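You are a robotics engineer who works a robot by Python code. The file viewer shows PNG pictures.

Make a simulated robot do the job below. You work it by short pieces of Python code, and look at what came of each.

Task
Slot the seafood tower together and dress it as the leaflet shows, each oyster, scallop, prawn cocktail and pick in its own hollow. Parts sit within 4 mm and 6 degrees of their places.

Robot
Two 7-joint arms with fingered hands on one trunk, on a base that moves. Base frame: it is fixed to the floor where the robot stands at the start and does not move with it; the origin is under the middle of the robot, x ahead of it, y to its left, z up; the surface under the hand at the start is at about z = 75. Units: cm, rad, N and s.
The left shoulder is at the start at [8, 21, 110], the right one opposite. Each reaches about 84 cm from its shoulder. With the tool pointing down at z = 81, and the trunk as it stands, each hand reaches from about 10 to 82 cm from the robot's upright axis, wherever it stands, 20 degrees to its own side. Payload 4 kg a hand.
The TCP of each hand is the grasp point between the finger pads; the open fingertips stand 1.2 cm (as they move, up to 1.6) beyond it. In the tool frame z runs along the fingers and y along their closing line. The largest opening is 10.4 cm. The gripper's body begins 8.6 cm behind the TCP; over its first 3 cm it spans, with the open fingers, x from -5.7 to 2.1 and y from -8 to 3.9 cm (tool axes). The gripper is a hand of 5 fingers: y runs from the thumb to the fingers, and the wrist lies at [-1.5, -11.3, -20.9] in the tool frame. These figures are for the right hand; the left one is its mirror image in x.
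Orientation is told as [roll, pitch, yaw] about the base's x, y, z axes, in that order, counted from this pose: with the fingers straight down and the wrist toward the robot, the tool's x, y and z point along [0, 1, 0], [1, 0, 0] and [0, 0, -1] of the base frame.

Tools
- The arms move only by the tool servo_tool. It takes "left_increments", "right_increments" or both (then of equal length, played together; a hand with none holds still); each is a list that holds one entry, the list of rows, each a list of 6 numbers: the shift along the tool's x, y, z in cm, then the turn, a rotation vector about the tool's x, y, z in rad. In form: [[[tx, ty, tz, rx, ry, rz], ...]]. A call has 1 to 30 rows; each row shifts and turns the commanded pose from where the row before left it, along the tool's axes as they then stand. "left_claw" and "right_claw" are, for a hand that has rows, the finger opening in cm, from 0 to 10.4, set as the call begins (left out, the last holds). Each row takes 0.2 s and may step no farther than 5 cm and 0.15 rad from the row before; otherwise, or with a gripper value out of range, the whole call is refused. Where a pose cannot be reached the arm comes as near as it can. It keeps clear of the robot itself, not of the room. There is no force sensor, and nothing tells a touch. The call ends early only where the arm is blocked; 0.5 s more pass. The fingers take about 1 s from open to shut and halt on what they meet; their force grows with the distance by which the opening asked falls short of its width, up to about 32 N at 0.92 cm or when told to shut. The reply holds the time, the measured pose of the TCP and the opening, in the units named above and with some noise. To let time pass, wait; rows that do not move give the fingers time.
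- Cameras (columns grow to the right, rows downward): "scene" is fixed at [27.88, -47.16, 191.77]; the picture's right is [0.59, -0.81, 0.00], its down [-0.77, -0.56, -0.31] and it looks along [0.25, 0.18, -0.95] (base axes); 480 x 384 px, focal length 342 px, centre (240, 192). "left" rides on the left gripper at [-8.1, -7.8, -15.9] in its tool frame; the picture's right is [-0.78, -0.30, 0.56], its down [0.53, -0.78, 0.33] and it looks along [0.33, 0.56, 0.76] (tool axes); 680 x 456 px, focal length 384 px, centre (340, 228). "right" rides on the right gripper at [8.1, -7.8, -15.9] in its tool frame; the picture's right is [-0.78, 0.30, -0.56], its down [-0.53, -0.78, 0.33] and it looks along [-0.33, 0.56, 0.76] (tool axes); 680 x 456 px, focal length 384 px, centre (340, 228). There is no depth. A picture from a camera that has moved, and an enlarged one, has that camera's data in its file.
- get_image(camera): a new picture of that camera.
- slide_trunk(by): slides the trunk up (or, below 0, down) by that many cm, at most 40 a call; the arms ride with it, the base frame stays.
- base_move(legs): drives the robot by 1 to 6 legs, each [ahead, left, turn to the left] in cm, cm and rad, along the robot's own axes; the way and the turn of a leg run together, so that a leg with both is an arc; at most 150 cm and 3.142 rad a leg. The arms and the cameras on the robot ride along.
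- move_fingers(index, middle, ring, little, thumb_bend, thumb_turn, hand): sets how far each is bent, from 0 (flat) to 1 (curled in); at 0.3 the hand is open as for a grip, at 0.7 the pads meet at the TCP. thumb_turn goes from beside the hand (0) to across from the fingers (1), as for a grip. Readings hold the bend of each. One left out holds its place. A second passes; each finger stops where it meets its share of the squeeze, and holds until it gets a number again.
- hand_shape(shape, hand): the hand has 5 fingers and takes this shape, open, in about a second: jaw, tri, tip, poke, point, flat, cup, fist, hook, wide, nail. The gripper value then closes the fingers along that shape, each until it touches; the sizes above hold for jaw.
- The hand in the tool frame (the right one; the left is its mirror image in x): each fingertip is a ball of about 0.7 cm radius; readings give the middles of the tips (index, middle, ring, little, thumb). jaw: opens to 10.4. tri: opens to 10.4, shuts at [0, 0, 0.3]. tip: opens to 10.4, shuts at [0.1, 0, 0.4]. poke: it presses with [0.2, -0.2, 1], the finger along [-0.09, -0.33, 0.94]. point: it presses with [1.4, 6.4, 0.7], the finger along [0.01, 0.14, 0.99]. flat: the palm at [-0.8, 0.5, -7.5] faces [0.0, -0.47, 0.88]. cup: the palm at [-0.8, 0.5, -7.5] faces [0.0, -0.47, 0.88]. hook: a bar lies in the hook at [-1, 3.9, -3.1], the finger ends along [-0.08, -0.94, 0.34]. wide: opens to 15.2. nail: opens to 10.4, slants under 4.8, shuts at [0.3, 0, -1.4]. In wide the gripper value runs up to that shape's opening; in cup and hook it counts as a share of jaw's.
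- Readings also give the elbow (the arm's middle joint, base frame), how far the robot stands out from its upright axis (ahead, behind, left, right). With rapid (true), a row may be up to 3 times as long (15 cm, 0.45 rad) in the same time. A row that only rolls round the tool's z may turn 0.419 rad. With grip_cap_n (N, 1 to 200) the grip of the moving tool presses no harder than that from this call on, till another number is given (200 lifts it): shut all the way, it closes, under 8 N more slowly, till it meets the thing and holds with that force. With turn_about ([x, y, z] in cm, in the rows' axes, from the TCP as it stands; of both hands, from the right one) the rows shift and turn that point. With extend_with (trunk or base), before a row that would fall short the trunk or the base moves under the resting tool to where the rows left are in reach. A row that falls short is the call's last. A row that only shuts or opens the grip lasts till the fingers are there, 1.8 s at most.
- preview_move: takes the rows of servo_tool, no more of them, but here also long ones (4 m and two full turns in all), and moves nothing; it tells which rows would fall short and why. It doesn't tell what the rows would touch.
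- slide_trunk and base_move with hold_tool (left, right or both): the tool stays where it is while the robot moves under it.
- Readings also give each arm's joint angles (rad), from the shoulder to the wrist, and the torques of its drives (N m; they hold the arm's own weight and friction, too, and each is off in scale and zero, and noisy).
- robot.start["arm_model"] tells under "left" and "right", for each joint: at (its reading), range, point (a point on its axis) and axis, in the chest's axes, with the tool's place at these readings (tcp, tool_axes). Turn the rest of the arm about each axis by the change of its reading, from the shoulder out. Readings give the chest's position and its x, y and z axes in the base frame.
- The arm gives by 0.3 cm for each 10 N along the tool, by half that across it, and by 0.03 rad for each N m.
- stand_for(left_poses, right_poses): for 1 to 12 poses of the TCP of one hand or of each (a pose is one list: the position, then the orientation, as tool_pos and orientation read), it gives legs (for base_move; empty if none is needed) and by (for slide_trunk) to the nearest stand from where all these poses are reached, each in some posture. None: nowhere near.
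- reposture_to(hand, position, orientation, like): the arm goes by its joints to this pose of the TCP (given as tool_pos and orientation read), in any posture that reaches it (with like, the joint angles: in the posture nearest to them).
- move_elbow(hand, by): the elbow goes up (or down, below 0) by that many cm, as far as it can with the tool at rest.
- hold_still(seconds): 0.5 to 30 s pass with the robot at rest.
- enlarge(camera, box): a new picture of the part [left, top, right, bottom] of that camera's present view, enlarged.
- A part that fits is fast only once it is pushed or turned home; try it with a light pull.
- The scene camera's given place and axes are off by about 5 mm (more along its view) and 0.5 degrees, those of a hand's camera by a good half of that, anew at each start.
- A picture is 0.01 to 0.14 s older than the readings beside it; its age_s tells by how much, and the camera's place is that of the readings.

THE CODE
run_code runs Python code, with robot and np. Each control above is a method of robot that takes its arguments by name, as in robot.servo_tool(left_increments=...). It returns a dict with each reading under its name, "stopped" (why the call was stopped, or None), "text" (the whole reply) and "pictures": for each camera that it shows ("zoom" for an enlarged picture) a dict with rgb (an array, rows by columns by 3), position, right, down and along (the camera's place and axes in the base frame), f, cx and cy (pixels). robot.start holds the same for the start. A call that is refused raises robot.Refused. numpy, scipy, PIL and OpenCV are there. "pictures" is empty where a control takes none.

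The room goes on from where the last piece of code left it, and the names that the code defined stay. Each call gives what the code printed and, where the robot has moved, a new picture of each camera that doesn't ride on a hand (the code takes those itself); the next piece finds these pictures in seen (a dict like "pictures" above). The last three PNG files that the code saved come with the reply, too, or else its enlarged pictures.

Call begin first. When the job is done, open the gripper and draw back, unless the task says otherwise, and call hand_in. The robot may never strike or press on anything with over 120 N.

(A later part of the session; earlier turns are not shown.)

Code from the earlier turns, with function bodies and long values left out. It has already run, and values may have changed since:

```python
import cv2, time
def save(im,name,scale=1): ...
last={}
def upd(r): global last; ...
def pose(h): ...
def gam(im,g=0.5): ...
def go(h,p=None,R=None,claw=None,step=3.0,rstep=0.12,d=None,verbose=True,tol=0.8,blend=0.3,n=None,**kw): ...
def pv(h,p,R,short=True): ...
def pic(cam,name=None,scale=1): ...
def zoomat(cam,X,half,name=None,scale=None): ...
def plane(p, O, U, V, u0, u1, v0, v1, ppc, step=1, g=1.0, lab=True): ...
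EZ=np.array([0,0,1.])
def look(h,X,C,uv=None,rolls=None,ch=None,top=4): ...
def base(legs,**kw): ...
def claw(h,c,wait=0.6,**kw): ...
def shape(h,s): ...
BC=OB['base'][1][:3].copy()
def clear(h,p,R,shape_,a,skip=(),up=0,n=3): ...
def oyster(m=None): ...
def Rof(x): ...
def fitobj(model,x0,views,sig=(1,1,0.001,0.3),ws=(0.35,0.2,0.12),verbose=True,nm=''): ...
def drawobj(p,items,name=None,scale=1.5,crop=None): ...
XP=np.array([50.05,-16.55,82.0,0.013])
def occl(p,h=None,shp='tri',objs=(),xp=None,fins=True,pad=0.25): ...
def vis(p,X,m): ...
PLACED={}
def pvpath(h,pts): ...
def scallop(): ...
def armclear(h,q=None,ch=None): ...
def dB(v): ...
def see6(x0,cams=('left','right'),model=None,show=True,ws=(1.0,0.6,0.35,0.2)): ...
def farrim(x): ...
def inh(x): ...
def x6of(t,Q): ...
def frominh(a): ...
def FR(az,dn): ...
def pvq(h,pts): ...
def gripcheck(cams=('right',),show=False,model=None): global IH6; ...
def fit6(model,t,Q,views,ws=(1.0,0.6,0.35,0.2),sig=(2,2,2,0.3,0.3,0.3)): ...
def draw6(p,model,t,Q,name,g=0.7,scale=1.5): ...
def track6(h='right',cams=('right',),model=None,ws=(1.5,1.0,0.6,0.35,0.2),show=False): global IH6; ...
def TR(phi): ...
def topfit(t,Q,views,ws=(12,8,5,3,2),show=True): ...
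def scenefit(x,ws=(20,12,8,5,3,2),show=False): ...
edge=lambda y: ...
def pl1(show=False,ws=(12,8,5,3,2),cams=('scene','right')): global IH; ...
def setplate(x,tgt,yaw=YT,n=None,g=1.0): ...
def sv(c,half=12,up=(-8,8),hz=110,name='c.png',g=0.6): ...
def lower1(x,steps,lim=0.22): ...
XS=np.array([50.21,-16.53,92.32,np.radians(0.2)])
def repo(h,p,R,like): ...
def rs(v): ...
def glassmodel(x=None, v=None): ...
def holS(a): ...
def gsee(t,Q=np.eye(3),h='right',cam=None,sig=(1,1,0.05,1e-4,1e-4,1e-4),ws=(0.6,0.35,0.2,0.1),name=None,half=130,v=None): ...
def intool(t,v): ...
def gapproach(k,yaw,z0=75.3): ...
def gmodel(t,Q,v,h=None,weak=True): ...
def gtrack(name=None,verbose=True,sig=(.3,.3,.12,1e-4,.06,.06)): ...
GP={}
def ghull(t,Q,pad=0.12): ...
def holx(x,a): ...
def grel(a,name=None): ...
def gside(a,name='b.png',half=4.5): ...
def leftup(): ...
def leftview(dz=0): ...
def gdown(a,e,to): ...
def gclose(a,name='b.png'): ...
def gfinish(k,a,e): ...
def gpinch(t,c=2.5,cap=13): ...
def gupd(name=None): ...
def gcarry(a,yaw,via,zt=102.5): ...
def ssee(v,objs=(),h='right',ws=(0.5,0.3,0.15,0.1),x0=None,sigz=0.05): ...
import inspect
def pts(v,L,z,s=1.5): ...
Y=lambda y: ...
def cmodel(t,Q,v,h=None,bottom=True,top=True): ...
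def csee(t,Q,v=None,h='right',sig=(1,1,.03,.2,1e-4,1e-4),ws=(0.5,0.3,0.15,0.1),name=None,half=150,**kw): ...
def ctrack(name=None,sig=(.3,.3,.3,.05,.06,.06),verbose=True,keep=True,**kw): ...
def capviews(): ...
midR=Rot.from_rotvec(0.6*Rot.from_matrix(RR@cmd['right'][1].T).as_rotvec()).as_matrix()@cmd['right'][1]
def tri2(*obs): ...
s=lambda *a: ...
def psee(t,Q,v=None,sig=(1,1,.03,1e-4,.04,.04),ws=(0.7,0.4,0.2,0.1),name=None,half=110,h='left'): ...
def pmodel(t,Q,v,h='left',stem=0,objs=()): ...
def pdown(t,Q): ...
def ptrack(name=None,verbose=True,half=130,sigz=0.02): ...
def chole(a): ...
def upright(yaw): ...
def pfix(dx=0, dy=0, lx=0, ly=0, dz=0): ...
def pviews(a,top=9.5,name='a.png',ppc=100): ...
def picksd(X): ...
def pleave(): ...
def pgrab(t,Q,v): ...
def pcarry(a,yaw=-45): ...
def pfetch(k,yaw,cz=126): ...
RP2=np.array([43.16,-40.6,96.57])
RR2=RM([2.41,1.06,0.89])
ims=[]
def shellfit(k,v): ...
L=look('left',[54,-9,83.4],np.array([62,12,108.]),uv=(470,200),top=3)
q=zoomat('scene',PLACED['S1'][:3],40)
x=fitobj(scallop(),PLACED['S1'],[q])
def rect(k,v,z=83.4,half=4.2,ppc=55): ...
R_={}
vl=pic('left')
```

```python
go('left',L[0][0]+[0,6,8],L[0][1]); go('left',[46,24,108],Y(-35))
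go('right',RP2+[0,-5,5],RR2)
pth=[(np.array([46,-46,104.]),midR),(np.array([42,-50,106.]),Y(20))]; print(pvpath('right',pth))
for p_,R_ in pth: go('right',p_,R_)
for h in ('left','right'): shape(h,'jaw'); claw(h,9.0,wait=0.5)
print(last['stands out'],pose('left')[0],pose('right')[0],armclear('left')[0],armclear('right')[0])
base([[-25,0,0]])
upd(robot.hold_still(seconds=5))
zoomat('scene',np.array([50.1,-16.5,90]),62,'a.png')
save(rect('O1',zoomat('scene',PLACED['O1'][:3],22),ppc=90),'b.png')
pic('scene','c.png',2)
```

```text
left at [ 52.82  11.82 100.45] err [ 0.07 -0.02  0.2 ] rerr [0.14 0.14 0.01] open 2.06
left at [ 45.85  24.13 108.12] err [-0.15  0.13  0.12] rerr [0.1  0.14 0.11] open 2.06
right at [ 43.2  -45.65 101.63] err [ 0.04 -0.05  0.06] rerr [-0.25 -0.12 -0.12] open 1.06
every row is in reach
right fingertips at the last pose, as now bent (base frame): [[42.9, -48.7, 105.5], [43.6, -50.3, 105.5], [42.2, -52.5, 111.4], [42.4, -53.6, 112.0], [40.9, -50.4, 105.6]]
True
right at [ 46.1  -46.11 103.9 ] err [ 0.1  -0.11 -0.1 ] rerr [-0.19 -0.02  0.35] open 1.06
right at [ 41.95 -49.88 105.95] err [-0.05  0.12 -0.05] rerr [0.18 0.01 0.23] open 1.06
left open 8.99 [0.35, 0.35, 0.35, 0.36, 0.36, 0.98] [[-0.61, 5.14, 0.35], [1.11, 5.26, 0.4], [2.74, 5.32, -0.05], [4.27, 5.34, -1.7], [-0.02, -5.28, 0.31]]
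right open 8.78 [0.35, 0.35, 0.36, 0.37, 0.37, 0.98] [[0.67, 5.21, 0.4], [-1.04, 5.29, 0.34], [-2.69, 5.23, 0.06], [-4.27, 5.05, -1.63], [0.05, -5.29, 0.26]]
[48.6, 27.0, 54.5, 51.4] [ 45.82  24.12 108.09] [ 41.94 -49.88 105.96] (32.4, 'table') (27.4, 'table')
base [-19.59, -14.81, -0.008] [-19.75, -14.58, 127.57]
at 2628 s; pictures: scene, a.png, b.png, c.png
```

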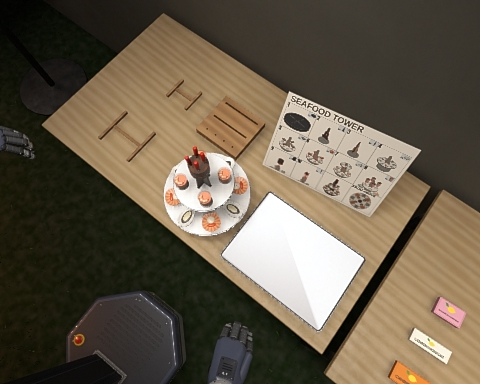

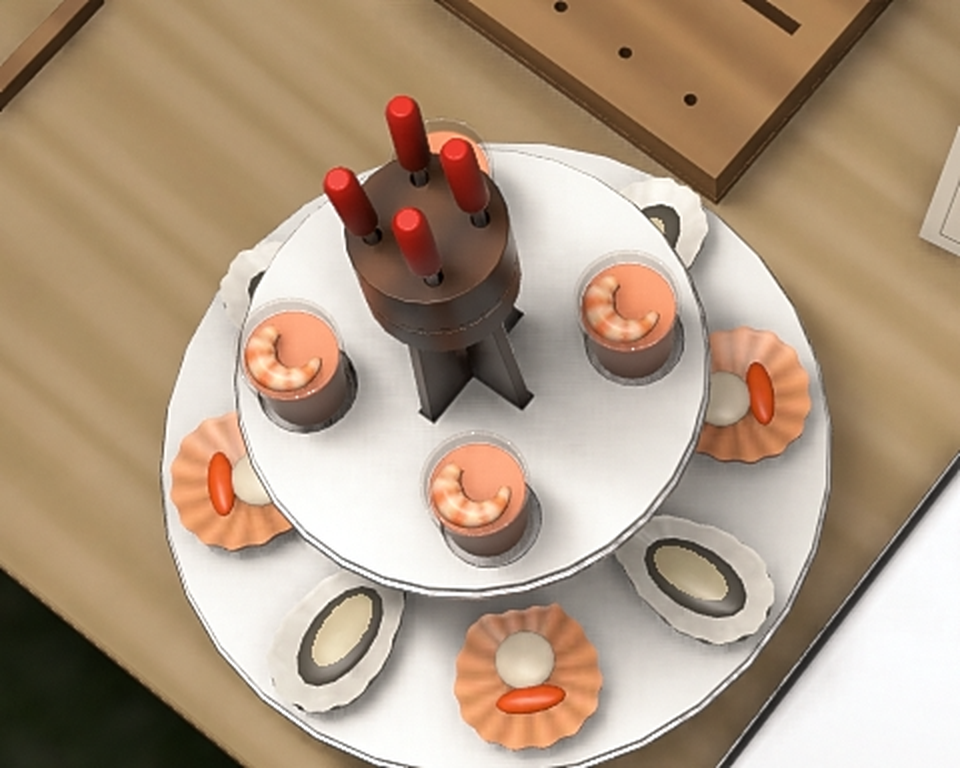

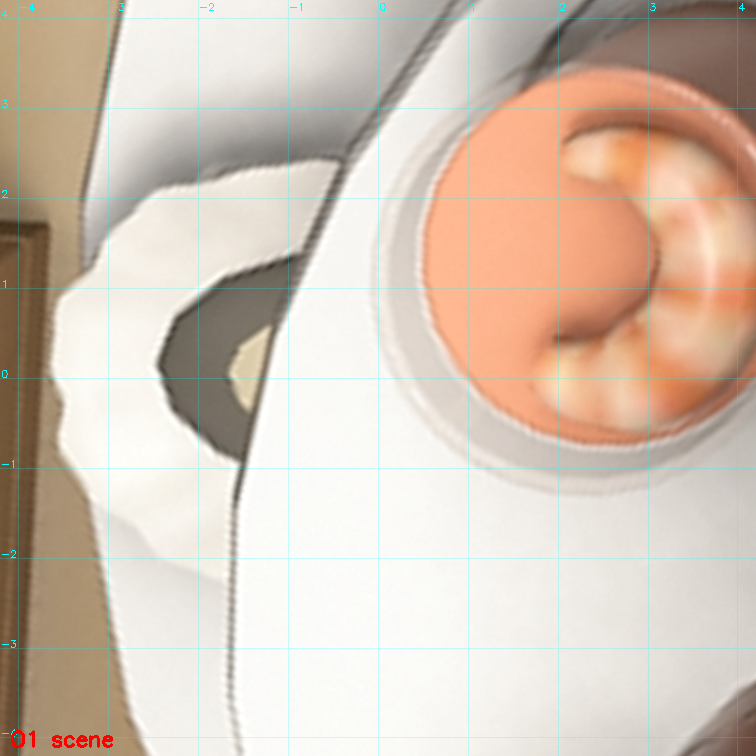

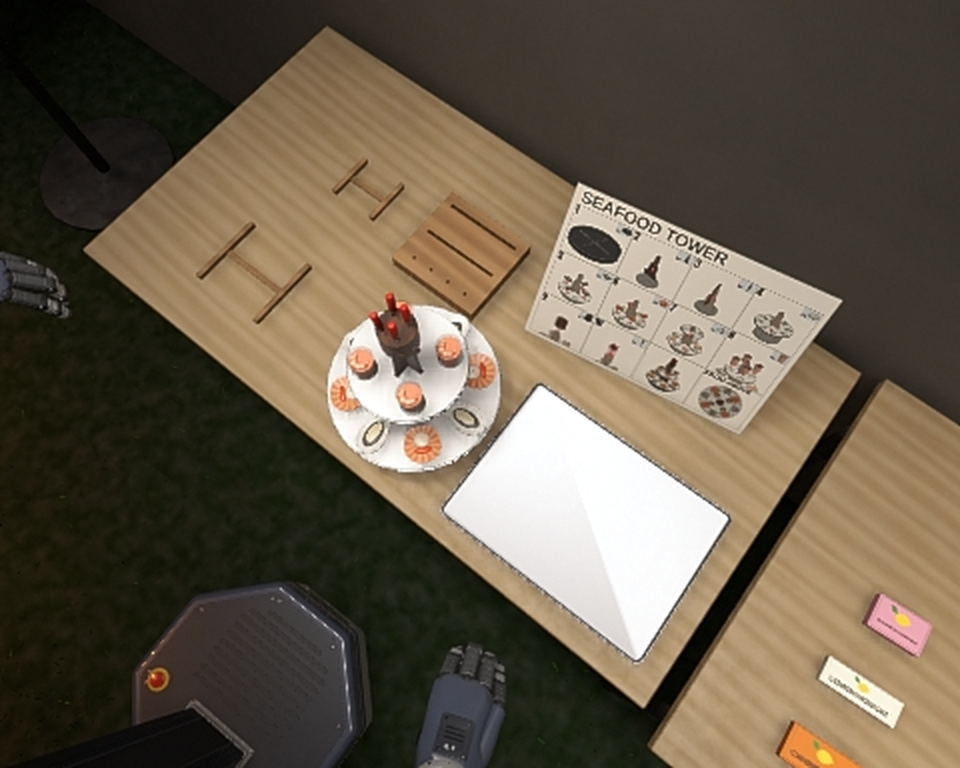

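```python
a0=robot.start['pictures']['scene']['rgb']; a1=pic('scene')['rgb']
save(np.hstack([a0,a1]),'a.png',1.5); save(((a0.astype(float)+a1)/2).astype(np.uint8),'b.png',2)
```

```text
at 2628 s; pictures: a.png, b.png
```

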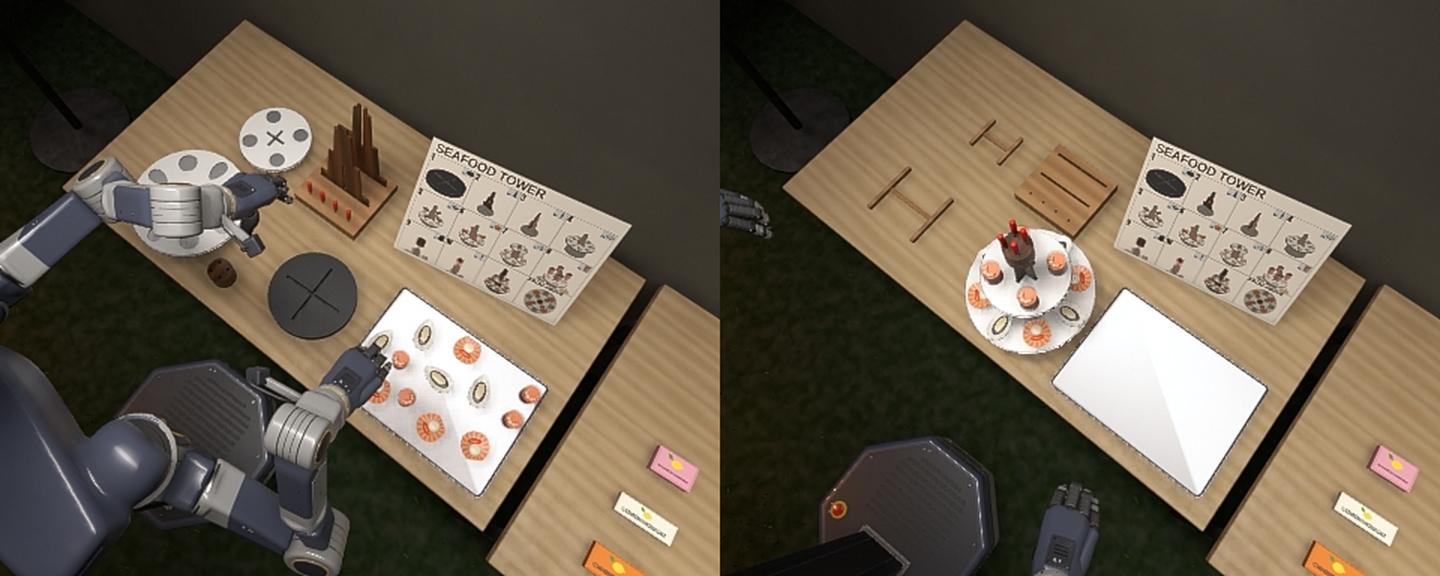

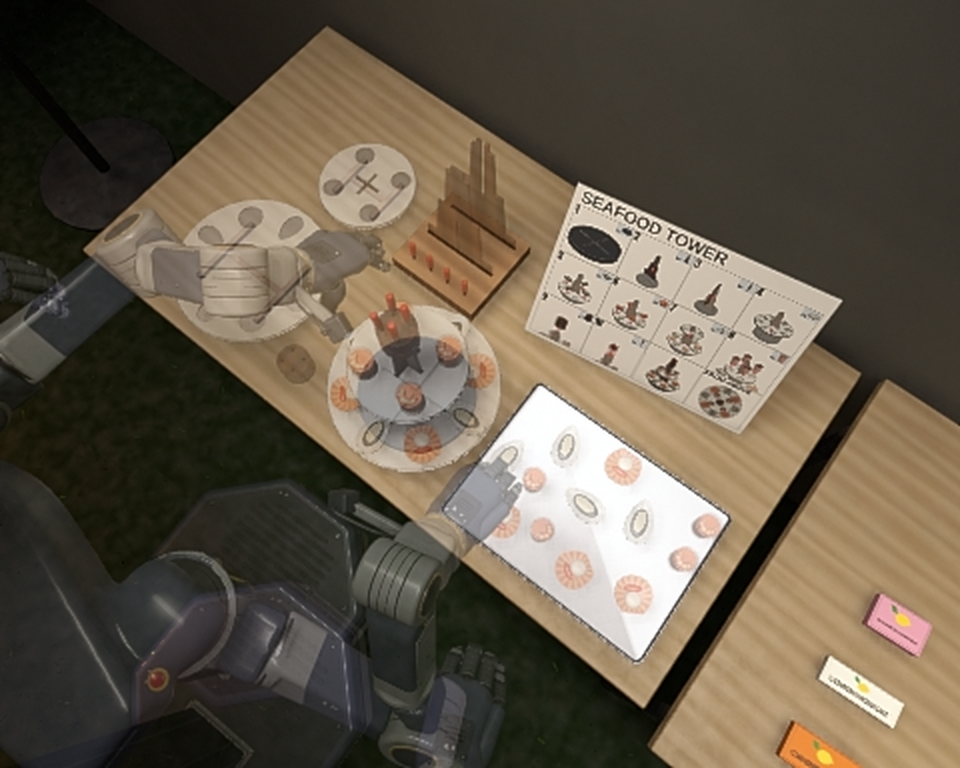

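Request:
hand_in()

```text
Handed in.
```

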